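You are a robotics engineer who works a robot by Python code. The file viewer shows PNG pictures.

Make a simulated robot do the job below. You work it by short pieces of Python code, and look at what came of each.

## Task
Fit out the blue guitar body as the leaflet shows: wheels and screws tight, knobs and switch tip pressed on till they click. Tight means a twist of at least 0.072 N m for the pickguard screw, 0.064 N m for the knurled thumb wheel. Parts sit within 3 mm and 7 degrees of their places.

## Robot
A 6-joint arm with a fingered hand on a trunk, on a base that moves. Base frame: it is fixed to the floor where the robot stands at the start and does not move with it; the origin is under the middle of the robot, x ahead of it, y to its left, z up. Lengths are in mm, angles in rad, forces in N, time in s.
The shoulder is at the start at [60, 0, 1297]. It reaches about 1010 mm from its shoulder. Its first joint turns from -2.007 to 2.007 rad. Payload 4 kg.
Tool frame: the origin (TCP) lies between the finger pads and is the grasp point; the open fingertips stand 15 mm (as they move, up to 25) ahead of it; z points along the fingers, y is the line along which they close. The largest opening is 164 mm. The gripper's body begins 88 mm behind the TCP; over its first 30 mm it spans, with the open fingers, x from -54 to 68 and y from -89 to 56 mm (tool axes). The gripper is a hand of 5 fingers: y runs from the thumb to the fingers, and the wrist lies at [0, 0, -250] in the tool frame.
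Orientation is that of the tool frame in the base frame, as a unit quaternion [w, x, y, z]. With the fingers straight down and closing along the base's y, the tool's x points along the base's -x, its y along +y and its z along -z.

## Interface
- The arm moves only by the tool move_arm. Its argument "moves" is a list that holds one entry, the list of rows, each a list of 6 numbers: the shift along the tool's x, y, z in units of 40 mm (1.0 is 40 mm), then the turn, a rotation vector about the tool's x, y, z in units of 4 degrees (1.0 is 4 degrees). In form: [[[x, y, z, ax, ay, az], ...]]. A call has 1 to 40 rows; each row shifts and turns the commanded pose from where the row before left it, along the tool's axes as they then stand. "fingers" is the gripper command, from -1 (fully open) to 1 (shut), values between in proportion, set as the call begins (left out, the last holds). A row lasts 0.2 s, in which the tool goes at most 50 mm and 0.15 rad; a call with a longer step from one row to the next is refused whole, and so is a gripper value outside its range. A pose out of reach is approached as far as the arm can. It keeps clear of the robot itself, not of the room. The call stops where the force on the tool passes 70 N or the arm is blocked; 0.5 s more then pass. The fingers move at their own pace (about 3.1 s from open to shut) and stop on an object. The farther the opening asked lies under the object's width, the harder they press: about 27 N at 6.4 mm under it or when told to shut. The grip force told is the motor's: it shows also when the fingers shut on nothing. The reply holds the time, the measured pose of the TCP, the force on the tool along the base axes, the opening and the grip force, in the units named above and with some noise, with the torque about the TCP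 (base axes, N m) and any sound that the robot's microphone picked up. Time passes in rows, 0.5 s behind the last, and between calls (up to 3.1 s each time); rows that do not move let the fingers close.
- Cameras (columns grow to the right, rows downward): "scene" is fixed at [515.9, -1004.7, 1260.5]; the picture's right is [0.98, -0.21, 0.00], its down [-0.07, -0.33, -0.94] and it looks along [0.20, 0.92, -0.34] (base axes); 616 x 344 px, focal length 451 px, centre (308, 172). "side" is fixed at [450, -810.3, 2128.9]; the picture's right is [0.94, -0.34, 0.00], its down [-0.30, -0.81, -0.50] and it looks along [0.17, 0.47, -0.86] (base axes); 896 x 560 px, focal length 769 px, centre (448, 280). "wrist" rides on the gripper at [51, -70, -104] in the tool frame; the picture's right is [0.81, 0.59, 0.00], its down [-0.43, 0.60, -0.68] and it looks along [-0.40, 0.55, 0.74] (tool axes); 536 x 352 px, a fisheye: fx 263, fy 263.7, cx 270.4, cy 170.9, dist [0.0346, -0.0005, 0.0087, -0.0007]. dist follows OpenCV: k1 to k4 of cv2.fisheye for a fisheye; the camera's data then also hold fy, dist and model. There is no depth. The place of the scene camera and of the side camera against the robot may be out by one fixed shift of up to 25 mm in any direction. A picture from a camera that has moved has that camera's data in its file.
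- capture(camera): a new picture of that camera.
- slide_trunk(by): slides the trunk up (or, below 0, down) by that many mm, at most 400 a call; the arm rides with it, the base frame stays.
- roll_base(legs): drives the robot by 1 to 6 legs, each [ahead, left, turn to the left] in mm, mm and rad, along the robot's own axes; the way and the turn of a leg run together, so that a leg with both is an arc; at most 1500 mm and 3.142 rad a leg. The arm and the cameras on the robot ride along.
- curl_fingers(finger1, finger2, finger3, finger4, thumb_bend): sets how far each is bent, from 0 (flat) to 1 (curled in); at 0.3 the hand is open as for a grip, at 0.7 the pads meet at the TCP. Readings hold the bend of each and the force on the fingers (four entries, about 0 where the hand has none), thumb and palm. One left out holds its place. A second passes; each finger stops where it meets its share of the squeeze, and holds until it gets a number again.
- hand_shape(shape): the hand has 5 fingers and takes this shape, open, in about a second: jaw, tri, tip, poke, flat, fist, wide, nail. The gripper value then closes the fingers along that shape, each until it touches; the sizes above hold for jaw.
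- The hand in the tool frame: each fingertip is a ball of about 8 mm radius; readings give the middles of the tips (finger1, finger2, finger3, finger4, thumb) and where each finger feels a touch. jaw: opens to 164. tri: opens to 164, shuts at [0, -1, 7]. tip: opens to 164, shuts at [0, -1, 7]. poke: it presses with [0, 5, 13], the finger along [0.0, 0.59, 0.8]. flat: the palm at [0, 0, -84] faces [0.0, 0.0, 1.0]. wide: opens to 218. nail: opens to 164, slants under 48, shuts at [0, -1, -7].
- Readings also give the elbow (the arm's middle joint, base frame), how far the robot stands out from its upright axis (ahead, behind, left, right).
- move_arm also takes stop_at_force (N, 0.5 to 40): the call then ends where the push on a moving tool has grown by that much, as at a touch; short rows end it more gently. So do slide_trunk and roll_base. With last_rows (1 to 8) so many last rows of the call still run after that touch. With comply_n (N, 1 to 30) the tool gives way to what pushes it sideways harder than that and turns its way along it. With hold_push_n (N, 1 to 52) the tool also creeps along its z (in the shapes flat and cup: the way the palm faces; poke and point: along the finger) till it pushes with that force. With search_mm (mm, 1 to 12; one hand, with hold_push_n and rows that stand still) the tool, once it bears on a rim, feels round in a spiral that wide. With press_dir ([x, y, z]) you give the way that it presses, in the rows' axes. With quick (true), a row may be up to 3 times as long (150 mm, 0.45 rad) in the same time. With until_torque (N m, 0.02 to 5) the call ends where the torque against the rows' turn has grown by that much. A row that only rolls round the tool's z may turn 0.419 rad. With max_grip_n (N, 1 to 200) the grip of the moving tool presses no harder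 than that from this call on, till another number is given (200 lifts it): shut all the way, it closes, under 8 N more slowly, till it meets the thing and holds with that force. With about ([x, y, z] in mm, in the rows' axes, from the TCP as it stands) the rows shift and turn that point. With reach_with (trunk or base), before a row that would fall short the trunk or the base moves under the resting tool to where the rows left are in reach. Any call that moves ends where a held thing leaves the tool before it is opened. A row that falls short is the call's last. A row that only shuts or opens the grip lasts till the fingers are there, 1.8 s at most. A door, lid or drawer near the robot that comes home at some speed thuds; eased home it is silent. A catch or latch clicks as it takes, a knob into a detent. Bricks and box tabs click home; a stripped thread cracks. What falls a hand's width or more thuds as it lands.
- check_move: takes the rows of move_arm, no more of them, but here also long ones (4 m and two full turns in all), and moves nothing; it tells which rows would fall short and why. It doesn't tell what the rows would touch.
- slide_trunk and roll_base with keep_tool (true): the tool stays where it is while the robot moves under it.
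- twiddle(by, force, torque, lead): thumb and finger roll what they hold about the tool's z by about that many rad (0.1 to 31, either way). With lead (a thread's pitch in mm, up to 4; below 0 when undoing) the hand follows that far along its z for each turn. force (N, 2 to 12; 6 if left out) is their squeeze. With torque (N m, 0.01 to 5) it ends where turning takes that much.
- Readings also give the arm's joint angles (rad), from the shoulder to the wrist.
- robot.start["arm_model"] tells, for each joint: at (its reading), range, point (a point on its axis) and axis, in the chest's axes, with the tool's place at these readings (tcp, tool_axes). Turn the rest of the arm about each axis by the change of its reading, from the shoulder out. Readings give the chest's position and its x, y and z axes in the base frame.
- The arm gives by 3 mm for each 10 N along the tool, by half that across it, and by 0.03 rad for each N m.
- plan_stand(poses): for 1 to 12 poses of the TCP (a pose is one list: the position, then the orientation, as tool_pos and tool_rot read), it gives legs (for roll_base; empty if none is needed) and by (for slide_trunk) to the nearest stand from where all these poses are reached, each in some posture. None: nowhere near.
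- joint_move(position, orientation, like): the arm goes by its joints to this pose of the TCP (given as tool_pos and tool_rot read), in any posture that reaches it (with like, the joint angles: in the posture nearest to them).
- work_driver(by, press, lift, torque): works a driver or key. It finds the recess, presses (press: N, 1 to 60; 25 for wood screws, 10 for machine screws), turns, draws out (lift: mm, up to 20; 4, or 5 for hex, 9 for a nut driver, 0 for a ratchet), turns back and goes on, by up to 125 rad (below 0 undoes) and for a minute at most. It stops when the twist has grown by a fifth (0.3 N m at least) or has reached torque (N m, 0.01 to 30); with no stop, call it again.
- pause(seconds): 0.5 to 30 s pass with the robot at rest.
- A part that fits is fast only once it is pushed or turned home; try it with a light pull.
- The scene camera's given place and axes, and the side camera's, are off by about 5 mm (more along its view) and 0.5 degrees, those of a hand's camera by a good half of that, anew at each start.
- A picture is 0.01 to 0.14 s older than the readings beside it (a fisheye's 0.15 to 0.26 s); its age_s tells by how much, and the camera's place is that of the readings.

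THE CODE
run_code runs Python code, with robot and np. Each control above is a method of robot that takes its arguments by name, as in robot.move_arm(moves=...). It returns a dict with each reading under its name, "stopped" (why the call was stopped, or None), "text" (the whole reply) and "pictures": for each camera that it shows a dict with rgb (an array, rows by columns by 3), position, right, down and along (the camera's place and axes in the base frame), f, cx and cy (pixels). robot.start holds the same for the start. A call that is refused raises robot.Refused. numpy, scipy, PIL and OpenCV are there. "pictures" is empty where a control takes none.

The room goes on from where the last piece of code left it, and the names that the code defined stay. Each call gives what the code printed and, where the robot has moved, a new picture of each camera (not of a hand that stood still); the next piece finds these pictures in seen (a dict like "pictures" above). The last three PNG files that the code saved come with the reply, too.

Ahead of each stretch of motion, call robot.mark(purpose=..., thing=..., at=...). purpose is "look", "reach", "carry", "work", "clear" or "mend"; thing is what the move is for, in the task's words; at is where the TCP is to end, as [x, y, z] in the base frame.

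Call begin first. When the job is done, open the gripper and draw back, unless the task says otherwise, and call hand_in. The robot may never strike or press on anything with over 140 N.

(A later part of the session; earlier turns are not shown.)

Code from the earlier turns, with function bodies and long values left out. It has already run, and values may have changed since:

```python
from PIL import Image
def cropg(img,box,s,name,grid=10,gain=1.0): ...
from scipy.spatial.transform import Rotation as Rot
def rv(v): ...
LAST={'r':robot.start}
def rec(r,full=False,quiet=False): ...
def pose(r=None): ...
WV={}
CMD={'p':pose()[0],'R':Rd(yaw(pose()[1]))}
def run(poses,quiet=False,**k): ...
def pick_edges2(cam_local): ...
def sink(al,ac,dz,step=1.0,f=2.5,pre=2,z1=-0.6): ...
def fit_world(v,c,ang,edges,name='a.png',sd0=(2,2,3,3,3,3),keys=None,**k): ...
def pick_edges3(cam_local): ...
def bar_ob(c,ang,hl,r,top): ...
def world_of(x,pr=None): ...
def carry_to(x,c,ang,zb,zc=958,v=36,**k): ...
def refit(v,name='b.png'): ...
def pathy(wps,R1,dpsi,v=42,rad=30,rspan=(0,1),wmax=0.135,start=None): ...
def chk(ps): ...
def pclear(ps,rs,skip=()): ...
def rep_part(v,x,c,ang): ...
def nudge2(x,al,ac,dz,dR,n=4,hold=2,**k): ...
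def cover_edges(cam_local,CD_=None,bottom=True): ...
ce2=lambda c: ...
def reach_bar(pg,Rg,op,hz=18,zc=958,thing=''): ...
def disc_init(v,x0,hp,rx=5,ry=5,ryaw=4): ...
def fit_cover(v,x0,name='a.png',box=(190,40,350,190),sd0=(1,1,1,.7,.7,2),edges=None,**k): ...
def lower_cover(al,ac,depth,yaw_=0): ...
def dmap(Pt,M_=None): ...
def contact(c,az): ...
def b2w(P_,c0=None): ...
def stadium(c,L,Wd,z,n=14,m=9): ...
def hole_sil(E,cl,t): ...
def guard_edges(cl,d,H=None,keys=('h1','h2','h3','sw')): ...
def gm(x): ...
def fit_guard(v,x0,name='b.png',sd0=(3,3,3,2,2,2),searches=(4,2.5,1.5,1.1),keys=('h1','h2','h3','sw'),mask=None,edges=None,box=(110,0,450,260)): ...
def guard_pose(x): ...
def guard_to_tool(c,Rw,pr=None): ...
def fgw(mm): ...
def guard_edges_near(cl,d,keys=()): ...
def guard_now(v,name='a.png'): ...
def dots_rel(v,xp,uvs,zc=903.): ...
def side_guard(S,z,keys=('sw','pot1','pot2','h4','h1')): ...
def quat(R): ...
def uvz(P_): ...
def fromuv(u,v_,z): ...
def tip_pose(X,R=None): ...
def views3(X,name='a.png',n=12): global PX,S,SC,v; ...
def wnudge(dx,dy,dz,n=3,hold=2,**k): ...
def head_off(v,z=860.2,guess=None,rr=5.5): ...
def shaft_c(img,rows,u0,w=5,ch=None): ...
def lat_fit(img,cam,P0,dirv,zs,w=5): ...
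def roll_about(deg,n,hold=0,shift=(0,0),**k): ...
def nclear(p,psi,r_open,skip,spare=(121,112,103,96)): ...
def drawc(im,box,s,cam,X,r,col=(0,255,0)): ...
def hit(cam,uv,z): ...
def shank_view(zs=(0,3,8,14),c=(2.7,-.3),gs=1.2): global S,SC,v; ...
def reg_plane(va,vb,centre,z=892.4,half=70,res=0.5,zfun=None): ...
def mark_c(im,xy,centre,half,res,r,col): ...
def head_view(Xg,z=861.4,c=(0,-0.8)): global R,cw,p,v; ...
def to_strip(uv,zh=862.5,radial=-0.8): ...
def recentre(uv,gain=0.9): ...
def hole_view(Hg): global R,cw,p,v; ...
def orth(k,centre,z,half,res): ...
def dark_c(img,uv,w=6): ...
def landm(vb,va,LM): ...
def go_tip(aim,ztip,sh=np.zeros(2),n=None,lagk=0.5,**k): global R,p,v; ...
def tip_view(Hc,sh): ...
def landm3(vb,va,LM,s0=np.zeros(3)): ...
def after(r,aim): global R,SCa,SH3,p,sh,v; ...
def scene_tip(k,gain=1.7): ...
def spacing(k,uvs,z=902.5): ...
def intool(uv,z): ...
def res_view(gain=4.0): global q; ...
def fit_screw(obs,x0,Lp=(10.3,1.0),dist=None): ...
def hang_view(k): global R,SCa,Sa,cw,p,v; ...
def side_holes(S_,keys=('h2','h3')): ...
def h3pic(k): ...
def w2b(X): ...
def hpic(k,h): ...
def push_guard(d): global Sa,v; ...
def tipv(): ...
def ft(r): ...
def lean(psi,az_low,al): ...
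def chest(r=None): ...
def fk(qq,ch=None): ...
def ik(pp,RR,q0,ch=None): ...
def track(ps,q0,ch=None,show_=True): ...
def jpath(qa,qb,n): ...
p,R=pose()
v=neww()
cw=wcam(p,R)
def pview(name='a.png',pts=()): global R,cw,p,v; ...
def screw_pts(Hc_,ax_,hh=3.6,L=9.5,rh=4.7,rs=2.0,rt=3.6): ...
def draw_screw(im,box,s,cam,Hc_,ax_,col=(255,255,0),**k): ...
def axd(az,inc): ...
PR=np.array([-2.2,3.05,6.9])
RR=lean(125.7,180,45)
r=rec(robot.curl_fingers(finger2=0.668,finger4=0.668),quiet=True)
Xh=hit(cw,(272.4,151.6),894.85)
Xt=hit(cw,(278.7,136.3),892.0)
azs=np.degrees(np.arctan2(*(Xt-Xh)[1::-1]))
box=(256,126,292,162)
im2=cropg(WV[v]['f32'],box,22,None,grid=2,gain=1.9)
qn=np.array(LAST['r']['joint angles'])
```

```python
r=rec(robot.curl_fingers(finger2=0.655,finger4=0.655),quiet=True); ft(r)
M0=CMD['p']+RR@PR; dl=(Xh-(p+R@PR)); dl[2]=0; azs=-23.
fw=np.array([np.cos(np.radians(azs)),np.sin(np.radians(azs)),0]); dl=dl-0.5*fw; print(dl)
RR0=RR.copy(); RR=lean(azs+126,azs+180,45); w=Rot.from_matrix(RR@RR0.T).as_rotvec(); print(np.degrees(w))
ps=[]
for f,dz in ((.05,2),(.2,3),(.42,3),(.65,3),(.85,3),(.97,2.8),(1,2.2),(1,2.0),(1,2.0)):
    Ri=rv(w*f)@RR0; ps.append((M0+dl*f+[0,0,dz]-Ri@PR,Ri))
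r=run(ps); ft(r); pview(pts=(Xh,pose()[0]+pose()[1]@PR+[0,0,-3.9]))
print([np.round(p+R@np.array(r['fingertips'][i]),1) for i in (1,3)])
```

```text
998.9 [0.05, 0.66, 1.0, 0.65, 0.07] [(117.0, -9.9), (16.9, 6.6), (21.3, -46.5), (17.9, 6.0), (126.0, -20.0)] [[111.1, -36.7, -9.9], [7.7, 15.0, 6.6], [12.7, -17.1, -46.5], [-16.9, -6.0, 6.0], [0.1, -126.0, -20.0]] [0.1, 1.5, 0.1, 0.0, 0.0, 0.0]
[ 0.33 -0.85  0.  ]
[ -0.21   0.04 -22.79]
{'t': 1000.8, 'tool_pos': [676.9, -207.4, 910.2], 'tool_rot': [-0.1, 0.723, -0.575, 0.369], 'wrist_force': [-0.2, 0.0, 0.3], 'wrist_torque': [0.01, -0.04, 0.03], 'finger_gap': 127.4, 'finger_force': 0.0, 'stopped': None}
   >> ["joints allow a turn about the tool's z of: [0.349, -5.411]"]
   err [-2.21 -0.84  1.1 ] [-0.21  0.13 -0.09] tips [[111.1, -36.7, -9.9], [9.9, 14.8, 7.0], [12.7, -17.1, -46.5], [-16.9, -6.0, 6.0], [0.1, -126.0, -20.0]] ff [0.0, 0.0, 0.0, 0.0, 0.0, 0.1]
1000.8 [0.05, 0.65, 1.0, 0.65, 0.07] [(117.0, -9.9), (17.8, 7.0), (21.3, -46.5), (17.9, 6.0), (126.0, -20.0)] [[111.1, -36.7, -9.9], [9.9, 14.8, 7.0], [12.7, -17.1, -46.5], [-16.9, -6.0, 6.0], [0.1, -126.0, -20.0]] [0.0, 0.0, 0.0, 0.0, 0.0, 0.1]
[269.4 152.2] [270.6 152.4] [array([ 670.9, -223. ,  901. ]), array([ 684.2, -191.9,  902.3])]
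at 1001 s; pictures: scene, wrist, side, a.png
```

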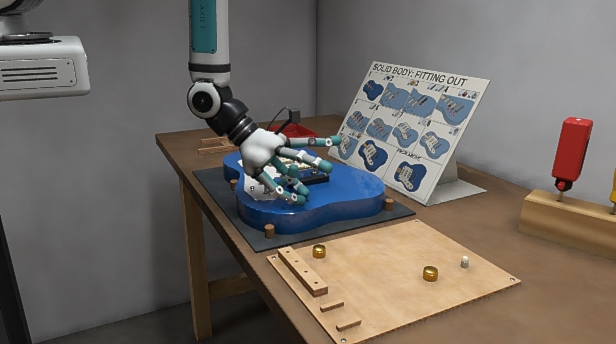

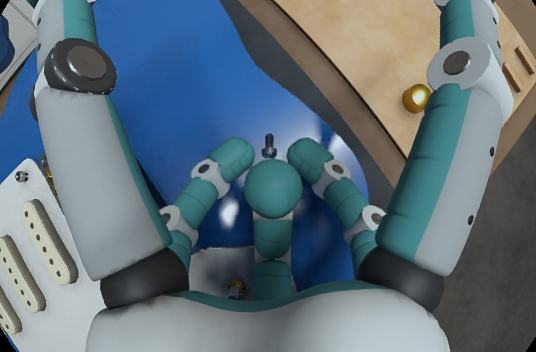

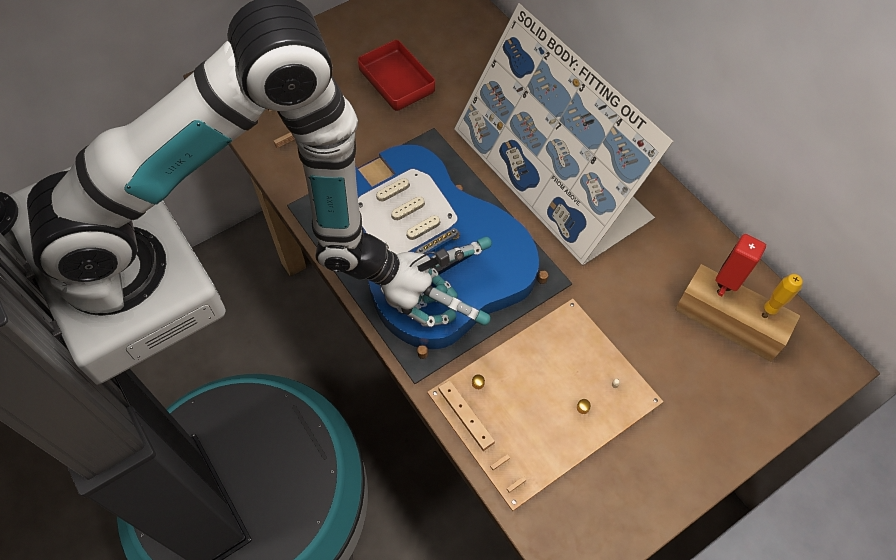

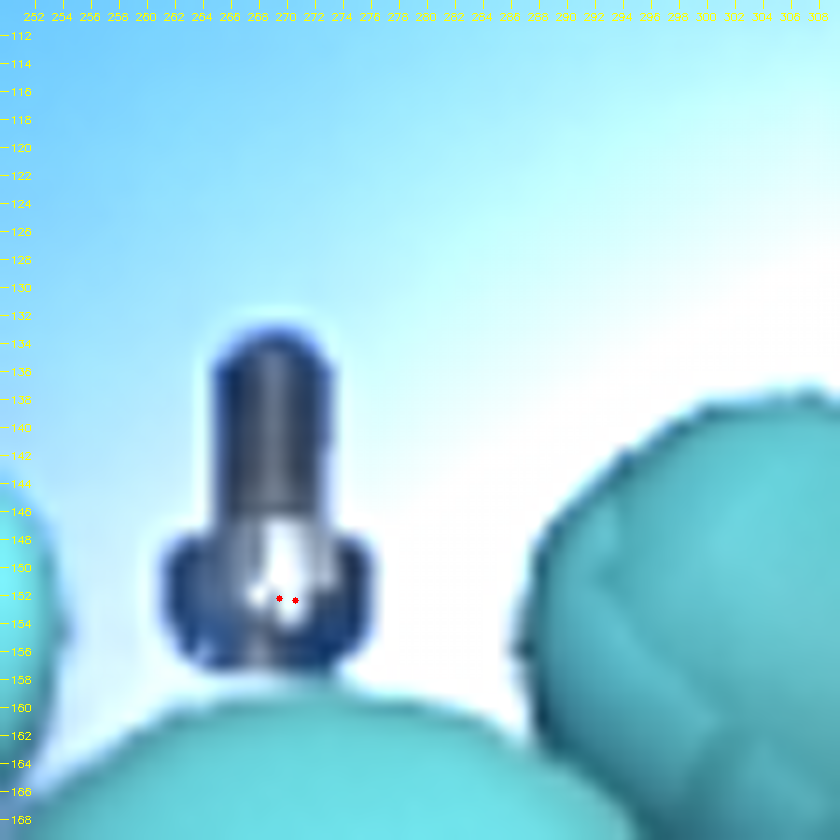

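```python
lf=np.array([-fw[1],fw[0],0]); c0=CMD['p'].copy()
run([(c0+0.9*lf,RR)],quiet=True,max_grip_n=7)
r=rec(robot.curl_fingers(finger2=0.672,finger4=0.672),quiet=True); ft(r)
c0=CMD['p'].copy()
r=run([(c0+[0,0,-z],RR) for z in (1.2,2.2,3.0,3.7,4.4,5.1,5.8)],stop_at_force=2.6); CMD['R']=RR; ft(r); print(r.get('touch'))
pview(); print([np.round(p+R@np.array(r['fingertips'][i]),1) for i in (1,3)])
```

```text
1002.3 [0.05, 0.67, 1.0, 0.67, 0.06] [(117.0, -9.9), (15.6, 6.8), (21.3, -46.5), (14.8, 7.2), (126.0, -20.0)] [[111.1, -36.7, -9.9], [9.2, 12.6, 6.8], [12.7, -17.1, -46.5], [-14.2, -4.2, 7.2], [0.1, -126.0, -20.0]] [0.0, 0.0, 0.1, 0.0, 0.0, 0.0]
{'t': 1004.0, 'tool_pos': [677.2, -207.0, 907.0], 'tool_rot': [-0.1, 0.723, -0.575, 0.369], 'wrist_force': [1.6, 0.0, 3.0], 'wrist_torque': [-0.04, -0.01, 0.01], 'finger_gap': 127.6, 'finger_force': 1.3, 'stopped': "stopped in row 6: the force on the tool changed by as much as was asked; the commanded pose now lies on the row's line, as far along as the tool got"}
   >> ['touch: [-, [3.0, 12.8, 14.8], -, [-12.7, 0.5, 15.2], -]', "joints allow a turn about the tool's z of: [0.349, -5.411]", "stopped in row 6: the force on the tool changed by as much as was asked; the commanded pose now lies on the row's line, as far along as the tool got"]
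   err [0. 0. 0.] [-0.21  0.13 -0.09] tips [[111.1, -36.7, -9.9], [7.5, 12.2, 5.1], [12.7, -17.1, -46.5], [-12.6, -4.4, 6.1], [0.2, -125.8, -17.5]] ff [0.1, 2.0, 0.0, 1.4, 0.0, 0.0]
1004.0 [0.05, 0.67, 1.0, 0.68, 0.07] [(117.0, -9.9), (14.3, 5.1), (21.3, -46.5), (13.3, 6.1), (125.8, -17.5)] [[111.1, -36.7, -9.9], [7.5, 12.2, 5.1], [12.7, -17.1, -46.5], [-12.6, -4.4, 6.1], [0.2, -125.8, -17.5]] [0.1, 2.0, 0.0, 1.4, 0.0, 0.0]
[None, [3.0, 12.8, 14.8], None, [-12.7, 0.5, 15.2], None]
[array([ 671.8, -219.1,  899.6]), array([ 683.7, -195.9,  899.9])]
at 1004 s; pictures: scene, wrist, side, a.png
```

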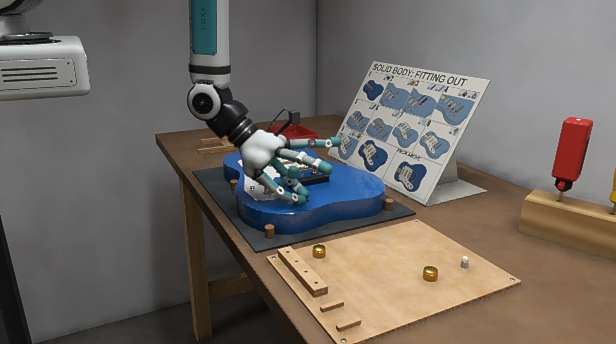

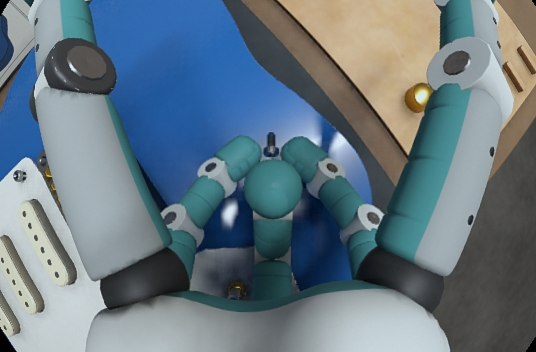

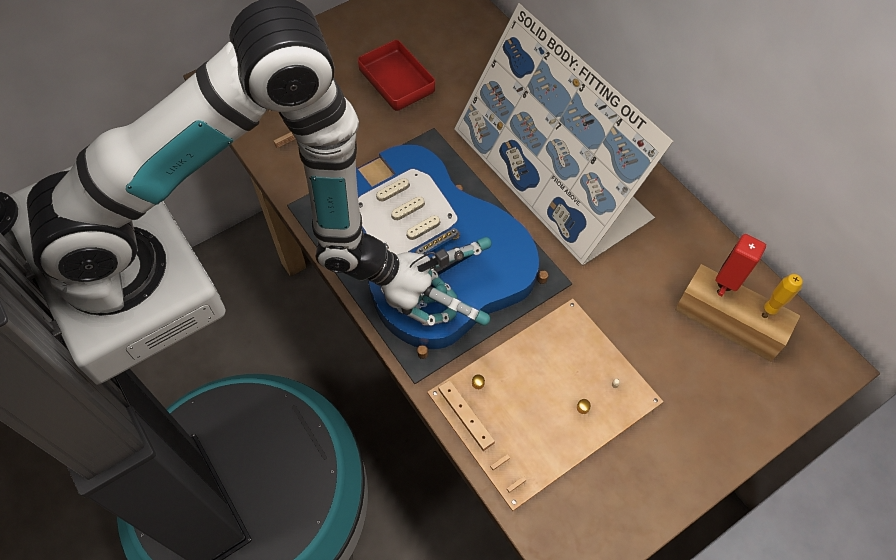

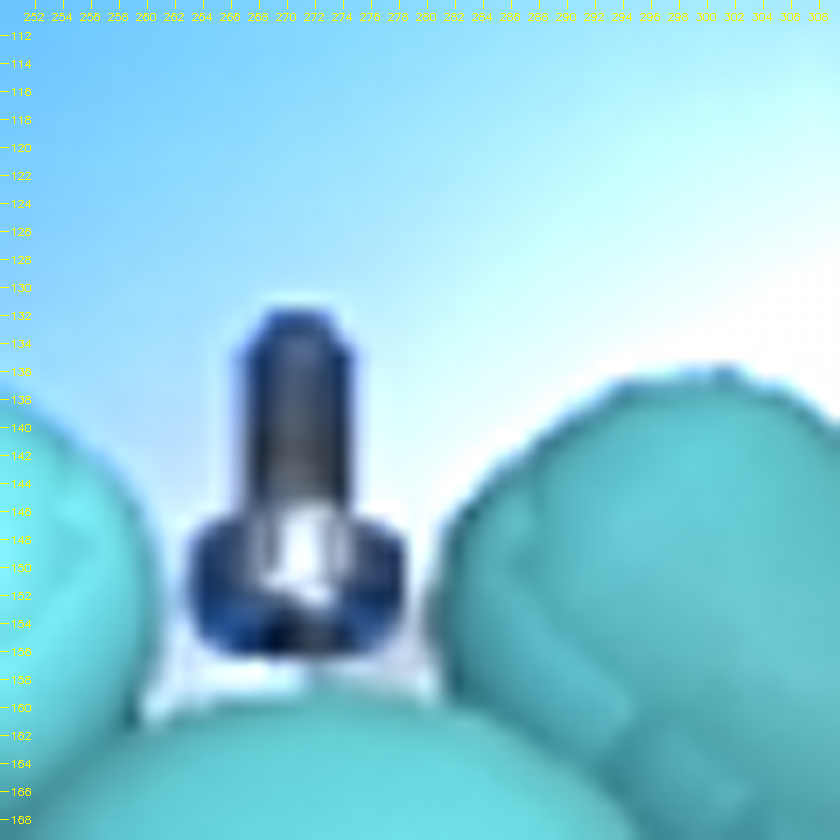

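```python
c0=CMD['p'].copy()
r=run([(c0+1.0*fw,RR)],quiet=True,max_grip_n=10); print(r['wrist_force'],r['finger forces'])
r=rec(robot.curl_fingers(finger2=0.69,finger4=0.69),quiet=True); ft(r); print(r.get('touch'),r['mean force'])
pview(); print([np.round(p+R@np.array(r['fingertips'][i]),1) for i in (1,3)])
```

```text
[-1.3, 0.0, 3.2] [0.0, 1.3, 0.0, 2.1, 0.1, 0.0]
1006.0 [0.05, 0.68, 1.0, 0.69, 0.04] [(117.0, -9.9), (11.5, 7.0), (21.3, -46.5), (10.3, 7.1), (125.9, -19.0)] [[111.1, -36.7, -9.9], [7.5, 8.7, 7.0], [12.7, -17.1, -46.5], [-10.0, -2.4, 7.1], [-0.4, -125.9, -19.0]] [0.0, 1.0, 0.0, 3.2, 0.0, 0.0]
[None, [0.8, 6.4, 8.6], None, [-7.9, 1.8, 13.2], None] [0.15, 0.77, 2.91]
[array([ 677.2, -217.1,  900.6]), array([ 684.5, -197.8,  899.6])]
at 1006 s; pictures: scene, wrist, side, a.png
```

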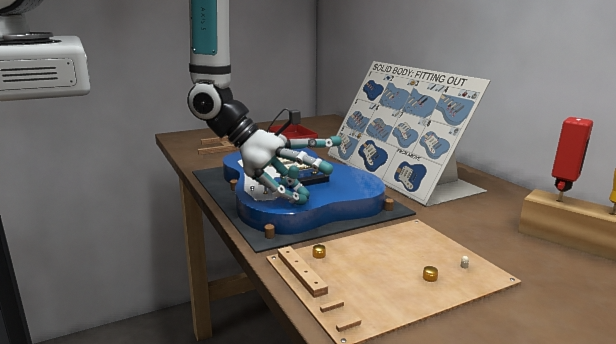

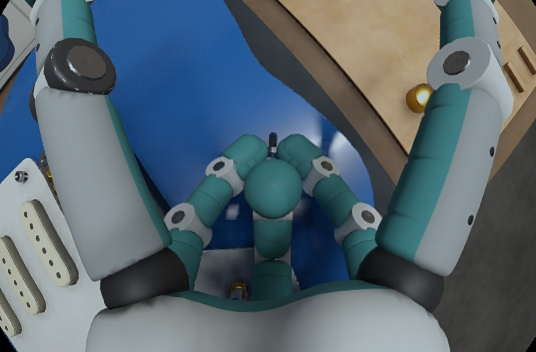

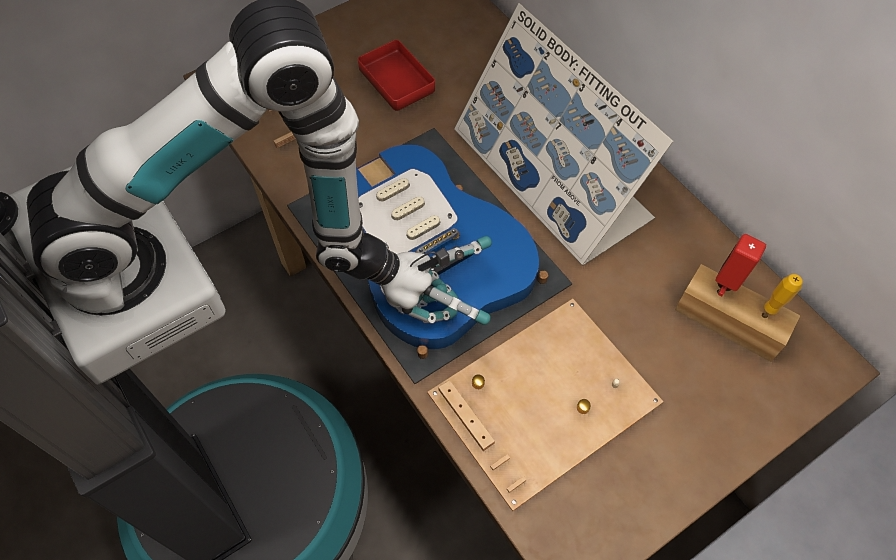

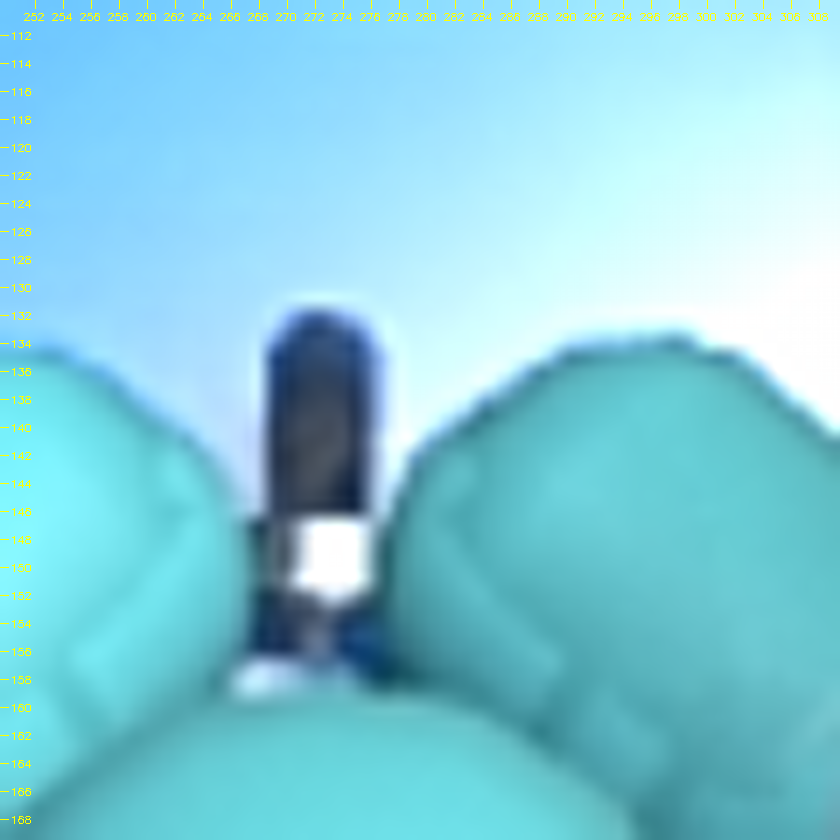

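```python
r=rec(robot.curl_fingers(finger2=0.699,finger4=0.699),quiet=True); ft(r); print(r.get('touch'),r['mean force'])
pview(); print([np.round(p+R@np.array(r['fingertips'][i]),1) for i in (1,3)])
```

```text
1007.2 [0.05, 0.68, 1.0, 0.69, 0.04] [(117.0, -9.9), (11.1, 6.7), (21.3, -46.5), (10.3, 7.1), (125.9, -19.0)] [[111.1, -36.7, -9.9], [6.5, 9.0, 6.7], [12.7, -17.1, -46.5], [-10.0, -2.4, 7.1], [-0.4, -125.9, -19.0]] [0.0, 1.2, 0.0, 1.9, 0.0, 0.0]
[None, [0.4, 8.1, 11.2], None, [-8.0, 1.7, 12.0], None] [-0.17, -0.02, 2.6]
[array([ 676.3, -216.4,  900. ]), array([ 684.1, -198. ,  899.2])]
at 1007 s; pictures: scene, wrist, side, a.png
```

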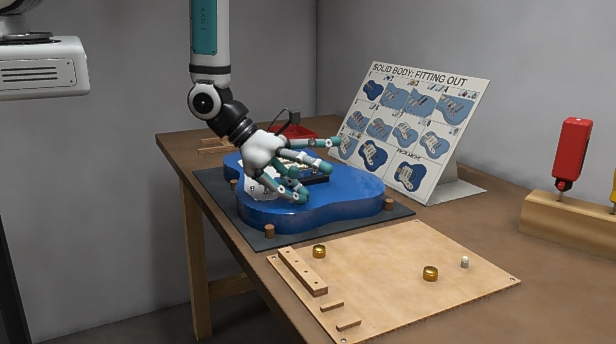

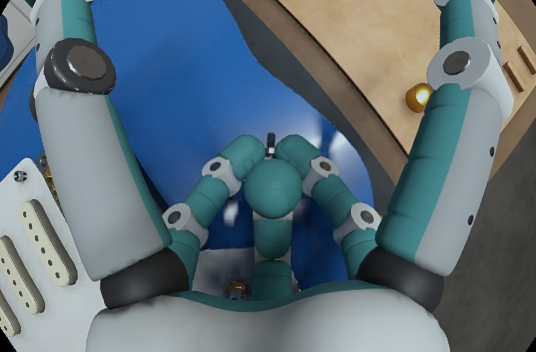

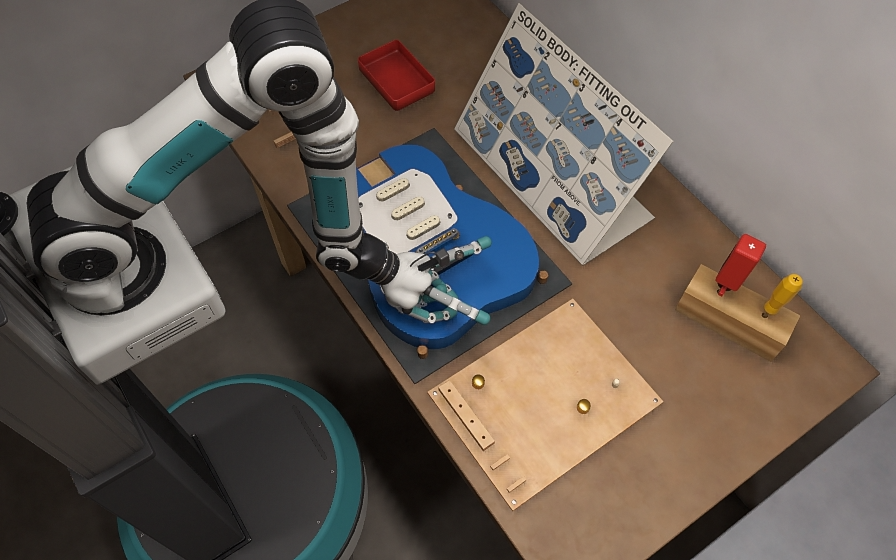

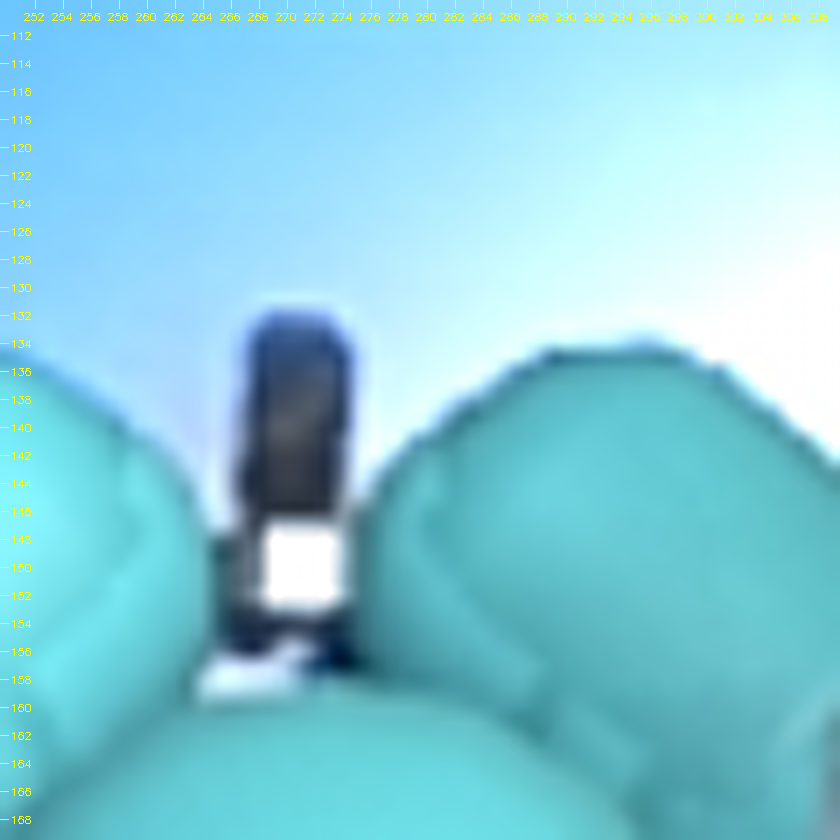

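```python
r=rec(robot.curl_fingers(finger2=0.704,finger4=0.707),quiet=True); ft(r); print(r.get('touch'),r['mean force'])
pview('b.png')
c0=CMD['p'].copy()
r=run([(c0+[0,0,z],RR) for z in (1,2.5,4.5,6.5,7,7)]); ft(r); print(r.get('touch')); pview()
```

```text
1008.3 [0.05, 0.68, 1.0, 0.69, 0.05] [(117.0, -9.9), (9.7, 8.2), (21.3, -46.5), (8.7, 6.8), (125.9, -19.0)] [[111.1, -36.7, -9.9], [5.5, 8.0, 8.2], [12.7, -17.1, -46.5], [-8.2, -3.0, 6.8], [-0.4, -125.9, -19.0]] [0.0, 4.5, 0.0, 3.8, 0.0, 0.0]
[None, [0.8, 6.7, 9.2], None, [-4.3, 1.9, 8.7], None] [-0.28, 0.34, 2.35]
{'t': 1009.9, 'tool_pos': [677.2, -206.6, 913.5], 'tool_rot': [-0.1, 0.723, -0.575, 0.37], 'wrist_force': [0.0, -0.2, 0.1], 'wrist_torque': [0.0, 0.0, -0.02], 'finger_gap': 128.1, 'finger_force': 0.0, 'stopped': 'stopped in row 6: the held thing left the tool; the commanded pose is now the measured one'}
   >> ["joints allow a turn about the tool's z of: [0.349, -5.411]", 'stopped in row 6: the held thing left the tool; the commanded pose is now the measured one']
   err [0. 0. 0.] [-0.27  0.04 -0.1 ] tips [[111.1, -36.7, -9.9], [-1.0, 8.0, 4.8], [12.7, -17.1, -46.5], [-8.2, -3.7, 7.5], [-0.4, -125.9, -19.0]] ff [0.0, 0.0, 0.0, 0.0, 0.1, 0.1]
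1009.9 [0.05, 0.72, 1.0, 0.69, 0.05] [(117.0, -9.9), (8.1, 4.8), (21.3, -46.5), (9.0, 7.5), (125.9, -19.0)] [[111.1, -36.7, -9.9], [-1.0, 8.0, 4.8], [12.7, -17.1, -46.5], [-8.2, -3.7, 7.5], [-0.4, -125.9, -19.0]] [0.0, 0.0, 0.0, 0.0, 0.1, 0.1]
None
at 1010 s; pictures: scene, wrist, side, b.png, a.png
```

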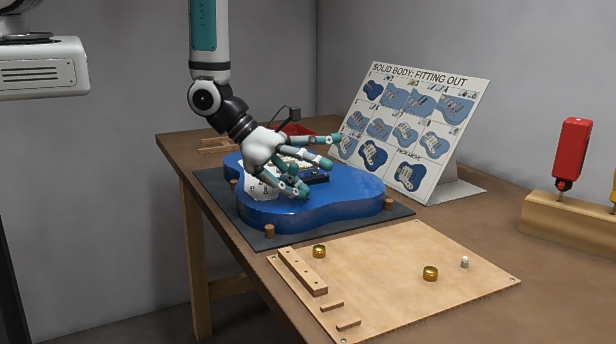

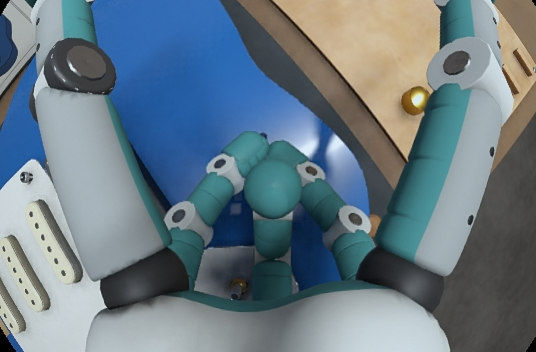

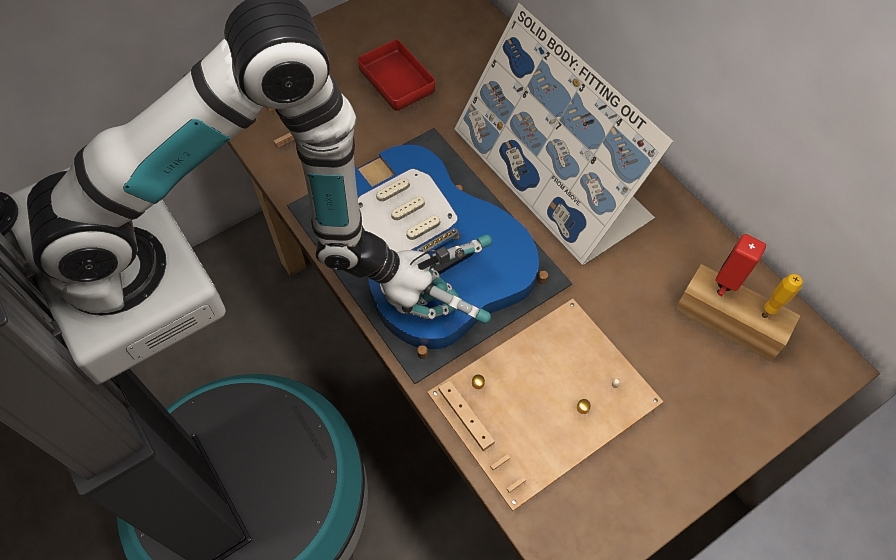

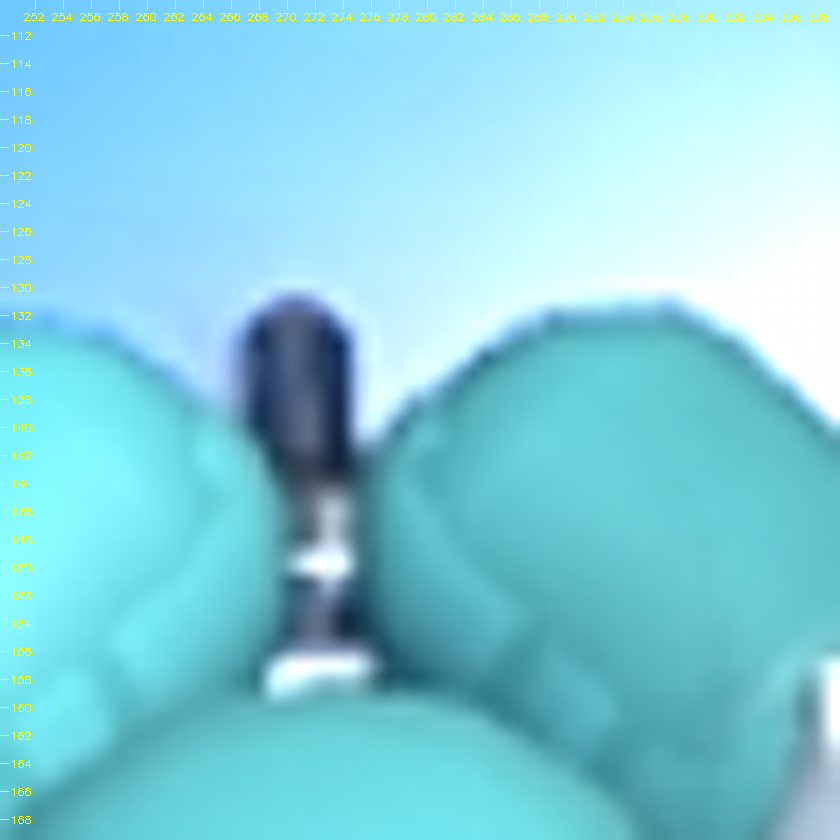

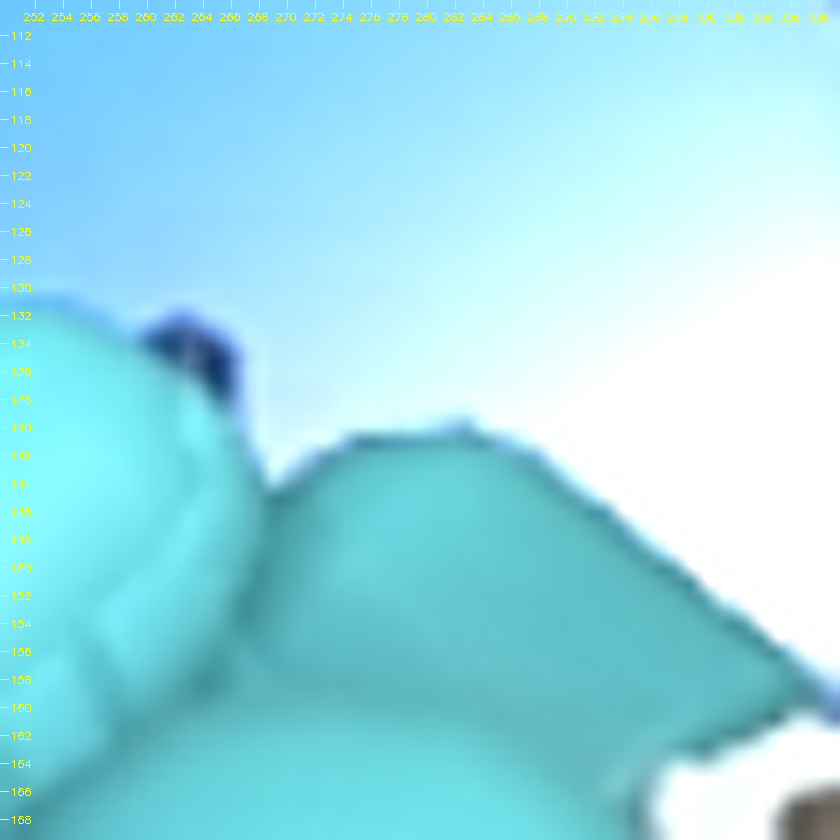

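```python
CMD['R']=RR
r=rec(robot.curl_fingers(finger2=0.655,finger4=0.655),quiet=True); ft(r)
pview(); print([np.round(p+R@np.array(r['fingertips'][i]),1) for i in (1,3)],p)
```

```text
1011.1 [0.05, 0.68, 1.0, 0.66, 0.05] [(117.0, -9.9), (12.9, 5.1), (21.3, -46.5), (16.2, 6.7), (125.9, -19.0)] [[111.1, -36.7, -9.9], [8.0, 10.1, 5.1], [12.7, -17.1, -46.5], [-15.4, -5.0, 6.7], [-0.4, -125.9, -19.0]] [0.0, 0.0, 0.0, 0.1, 0.1, 0.0]
[array([ 673.4, -218.5,  907.4]), array([ 684.3, -192.9,  905.1])] [ 677.2 -206.6  913.4]
at 1011 s; pictures: scene, wrist, side, a.png
```

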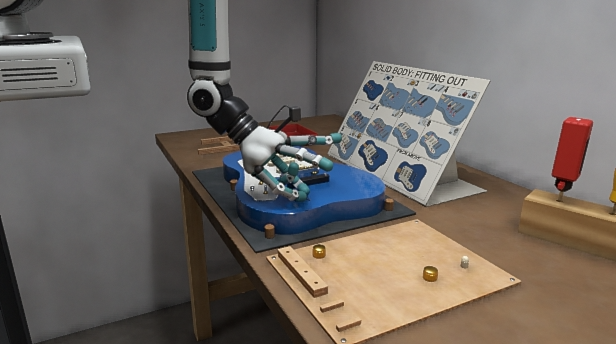

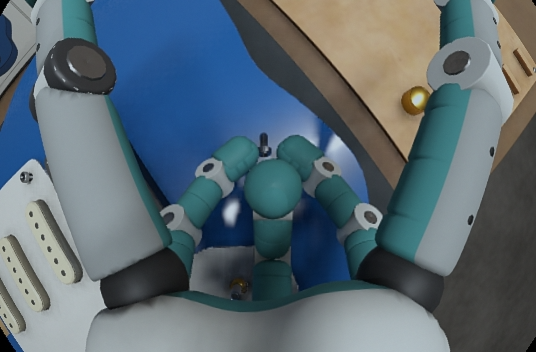

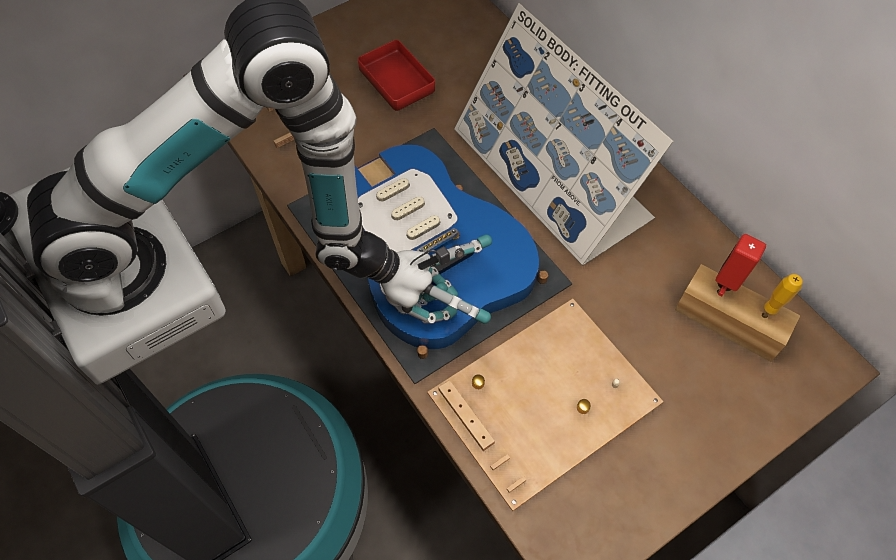

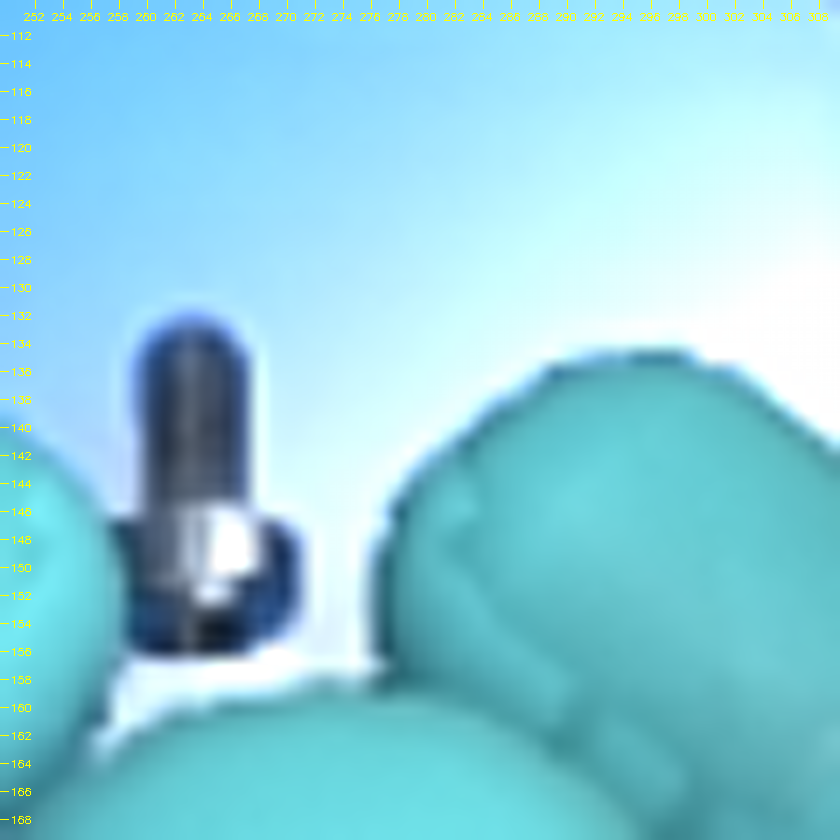

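```python
Xh=hit(cw,(263.8,150.5),894.85); dl=Xh-(p+R@PR); dl[2]=0; print(dl@fw,dl@lf)
dl=(dl@fw+0.2)*fw+(dl@lf)*lf*0.95
c0=CMD['p'].copy()
r=run([(c0+dl*f+[0,0,-z],RR) for f,z in ((.5,.5),(1,2),(1,3.5),(1,3.5))],quiet=True,max_grip_n=12); ft(r)
r=rec(robot.curl_fingers(finger2=0.672,finger4=0.672),quiet=True); ft(r); pview('b.png')
print([np.round(p+R@np.array(r['fingertips'][i]),1) for i in (1,3)])
```

```text
2.0007283565451184 4.066818612707087
1012.0 [0.05, 0.65, 1.0, 0.65, 0.06] [(117.0, -9.9), (18.2, 6.7), (21.3, -46.5), (18.0, 6.9), (125.9, -19.0)] [[111.1, -36.7, -9.9], [10.9, 14.6, 6.7], [12.7, -17.1, -46.5], [-17.0, -5.8, 6.9], [-0.4, -125.9, -19.0]] [0.1, 0.0, 0.0, 0.0, 0.0, 0.1]
1012.9 [0.05, 0.67, 1.0, 0.67, 0.06] [(117.0, -9.9), (14.6, 6.8), (21.3, -46.5), (14.2, 6.6), (125.9, -19.0)] [[111.1, -36.7, -9.9], [9.5, 11.1, 6.8], [12.7, -17.1, -46.5], [-13.7, -3.9, 6.6], [-0.4, -125.9, -19.0]] [0.1, 0.1, 0.0, 0.0, 0.0, 0.0]
[array([ 679. , -216.6,  903.6]), array([ 688.6, -190.7,  902.5])]
at 1013 s; pictures: scene, wrist, side, b.png
```

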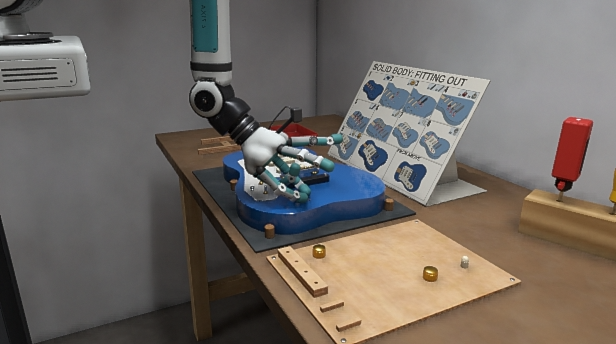

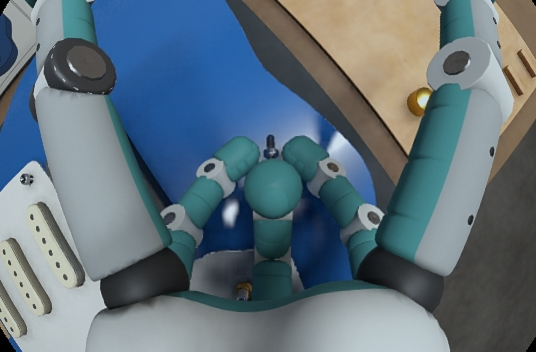

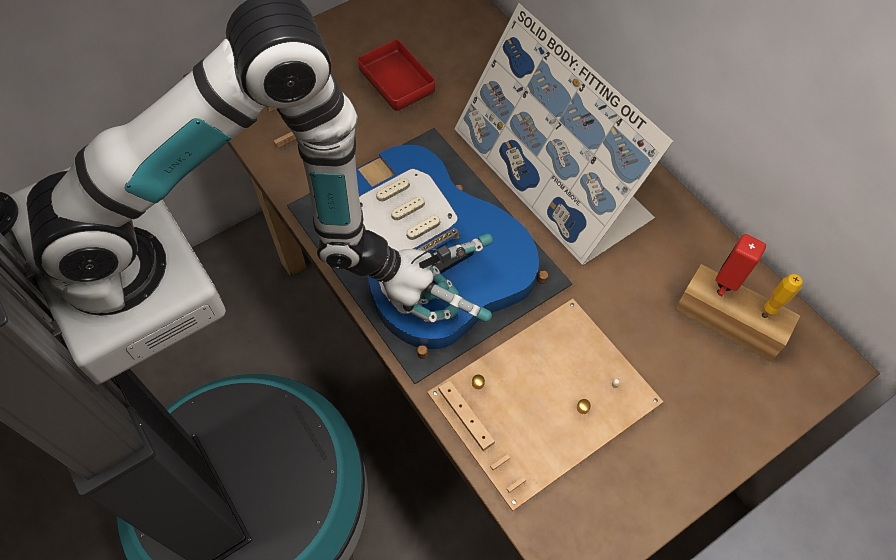

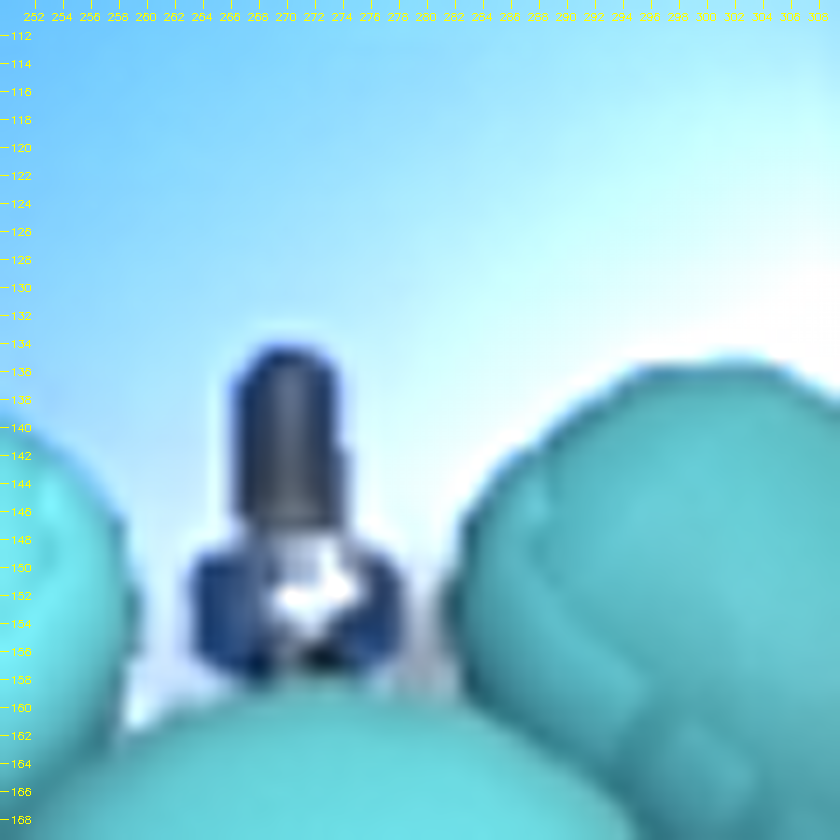

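```python
c0=CMD['p'].copy()
r=run([(c0-0.4*fw+[0,0,-z],RR) for z in (1.3,2.4,3.3,4.0,4.7,5.4)],stop_at_force=2.4); CMD['R']=RR; ft(r); print(r.get('touch'))
r=rec(robot.curl_fingers(finger2=0.694,finger4=0.694),quiet=True); ft(r); print(r.get('touch'),r['mean force'])
pview(); print([np.round(p+R@np.array(r['fingertips'][i]),1) for i in (1,3)])
```

```text
{'t': 1014.9, 'tool_pos': [681.1, -204.1, 907.9], 'tool_rot': [-0.1, 0.723, -0.575, 0.37], 'wrist_force': [1.0, -0.8, 3.1], 'wrist_torque': [-0.02, 0.0, 0.01], 'finger_gap': 128.1, 'finger_force': 1.7, 'stopped': "stopped in row 6: the force on the tool changed by as much as was asked; the commanded pose now lies on the row's line, as far along as the tool got"}
   >> ['touch: [-, [2.3, 13.0, 15.9], -, [-11.8, 1.2, 14.2], -]', "joints allow a turn about the tool's z of: [0.349, -5.411]", "stopped in row 6: the force on the tool changed by as much as was asked; the commanded pose now lies on the row's line, as far along as the tool got"]
   err [0. 0. 0.] [-0.27  0.04 -0.1 ] tips [[111.1, -36.7, -9.9], [7.2, 11.3, 6.9], [12.7, -17.1, -46.5], [-12.4, -4.2, 6.0], [-0.4, -125.9, -19.0]] ff [0.0, 2.6, 0.0, 0.6, 0.0, 0.0]
1014.9 [0.05, 0.67, 1.0, 0.68, 0.06] [(117.0, -9.9), (13.4, 6.9), (21.3, -46.5), (13.1, 6.0), (125.9, -19.0)] [[111.1, -36.7, -9.9], [7.2, 11.3, 6.9], [12.7, -17.1, -46.5], [-12.4, -4.2, 6.0], [-0.4, -125.9, -19.0]] [0.0, 2.6, 0.0, 0.6, 0.0, 0.0]
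[None, [2.3, 13.0, 15.9], None, [-11.8, 1.2, 14.2], None]
1016.2 [0.05, 0.68, 1.0, 0.69, 0.06] [(117.0, -9.9), (11.3, 6.7), (21.3, -46.5), (10.9, 7.7), (125.9, -19.0)] [[111.1, -36.7, -9.9], [7.0, 8.9, 6.7], [12.7, -17.1, -46.5], [-10.3, -3.5, 7.7], [-0.4, -125.9, -19.0]] [0.0, 1.7, 0.1, 2.4, 0.0, 0.0]
[None, [1.1, 10.4, 11.9], None, [-8.9, 2.0, 14.0], None] [-0.21, -0.22, 3.03]
[array([ 679.4, -213.8,  900.3]), array([ 688.3, -194.5,  899.5])]
at 1016 s; pictures: scene, wrist, side, a.png
```

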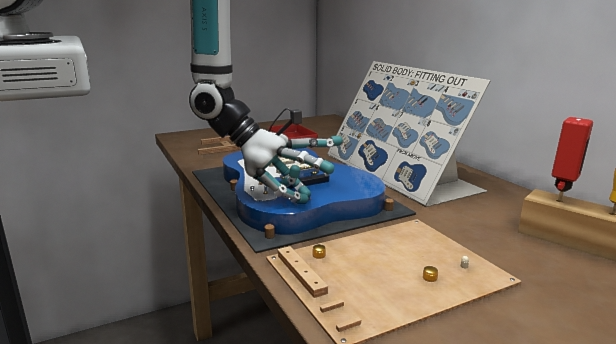

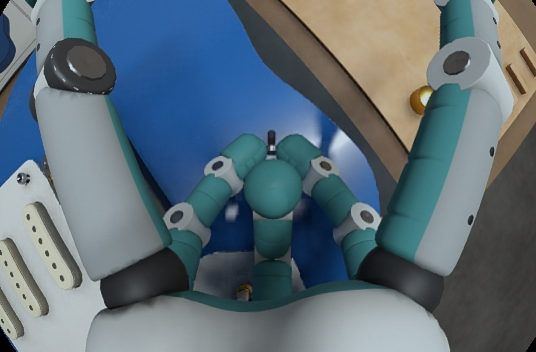

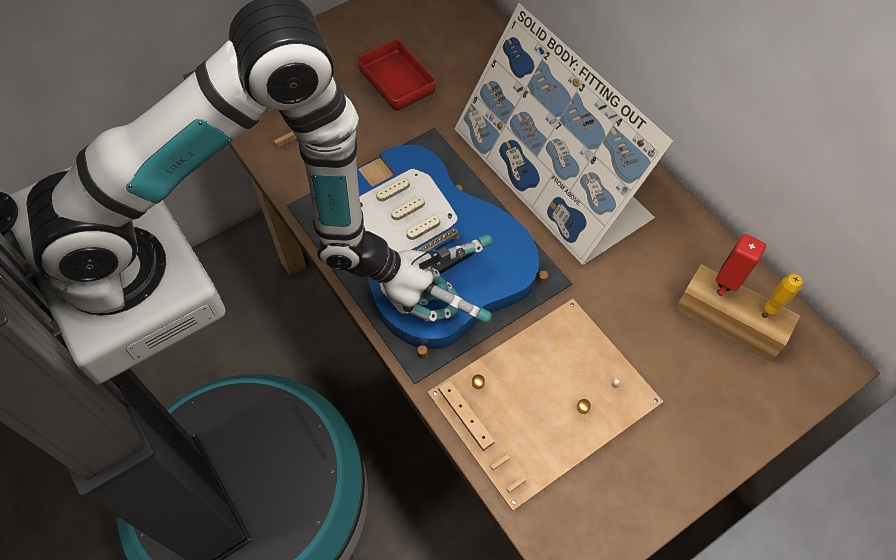

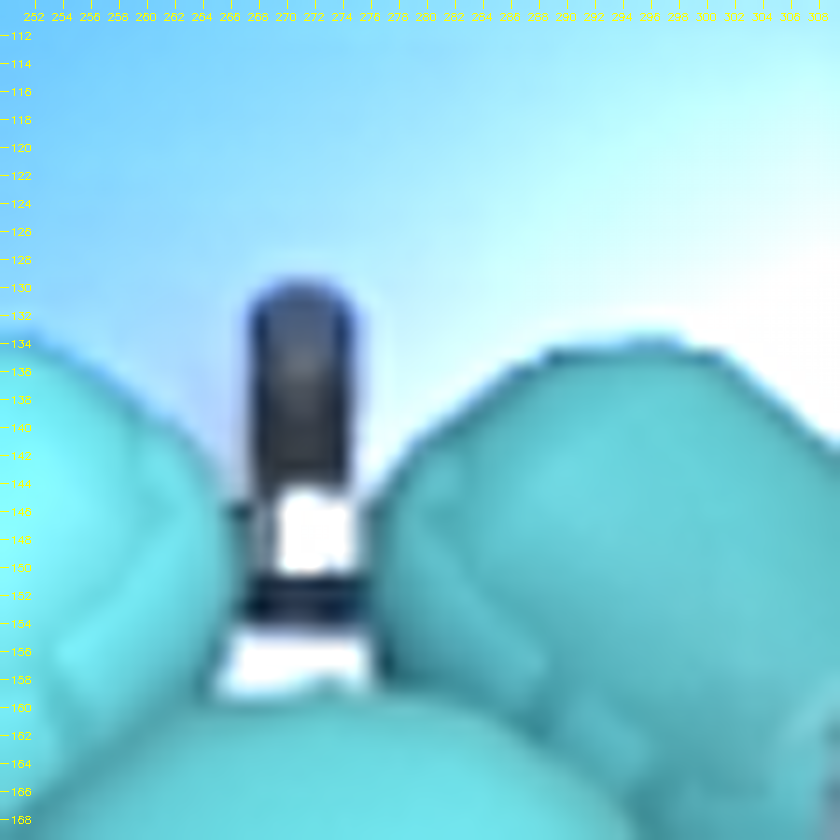

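```python
r=rec(robot.curl_fingers(finger2=0.675,finger4=0.675),quiet=True); ft(r)
c0=CMD['p'].copy(); r=run([(c0+1.6*fw,RR)]*2,quiet=True); print(r['wrist_force'],r['finger forces']); pview('b.png')
```

```text
1017.1 [0.05, 0.67, 1.0, 0.68, 0.06] [(117.0, -9.9), (14.7, 6.6), (21.3, -46.5), (12.7, 6.2), (125.9, -19.0)] [[111.1, -36.7, -9.9], [9.6, 11.1, 6.6], [12.7, -17.1, -46.5], [-12.3, -3.1, 6.2], [-0.4, -125.9, -19.0]] [0.0, 1.2, 0.0, 1.7, 0.0, 0.0]
[-1.1, 0.4, 4.1] [0.0, 1.4, 0.0, 2.2, 0.1, 0.0]
at 1018 s; pictures: scene, wrist, side, b.png
```

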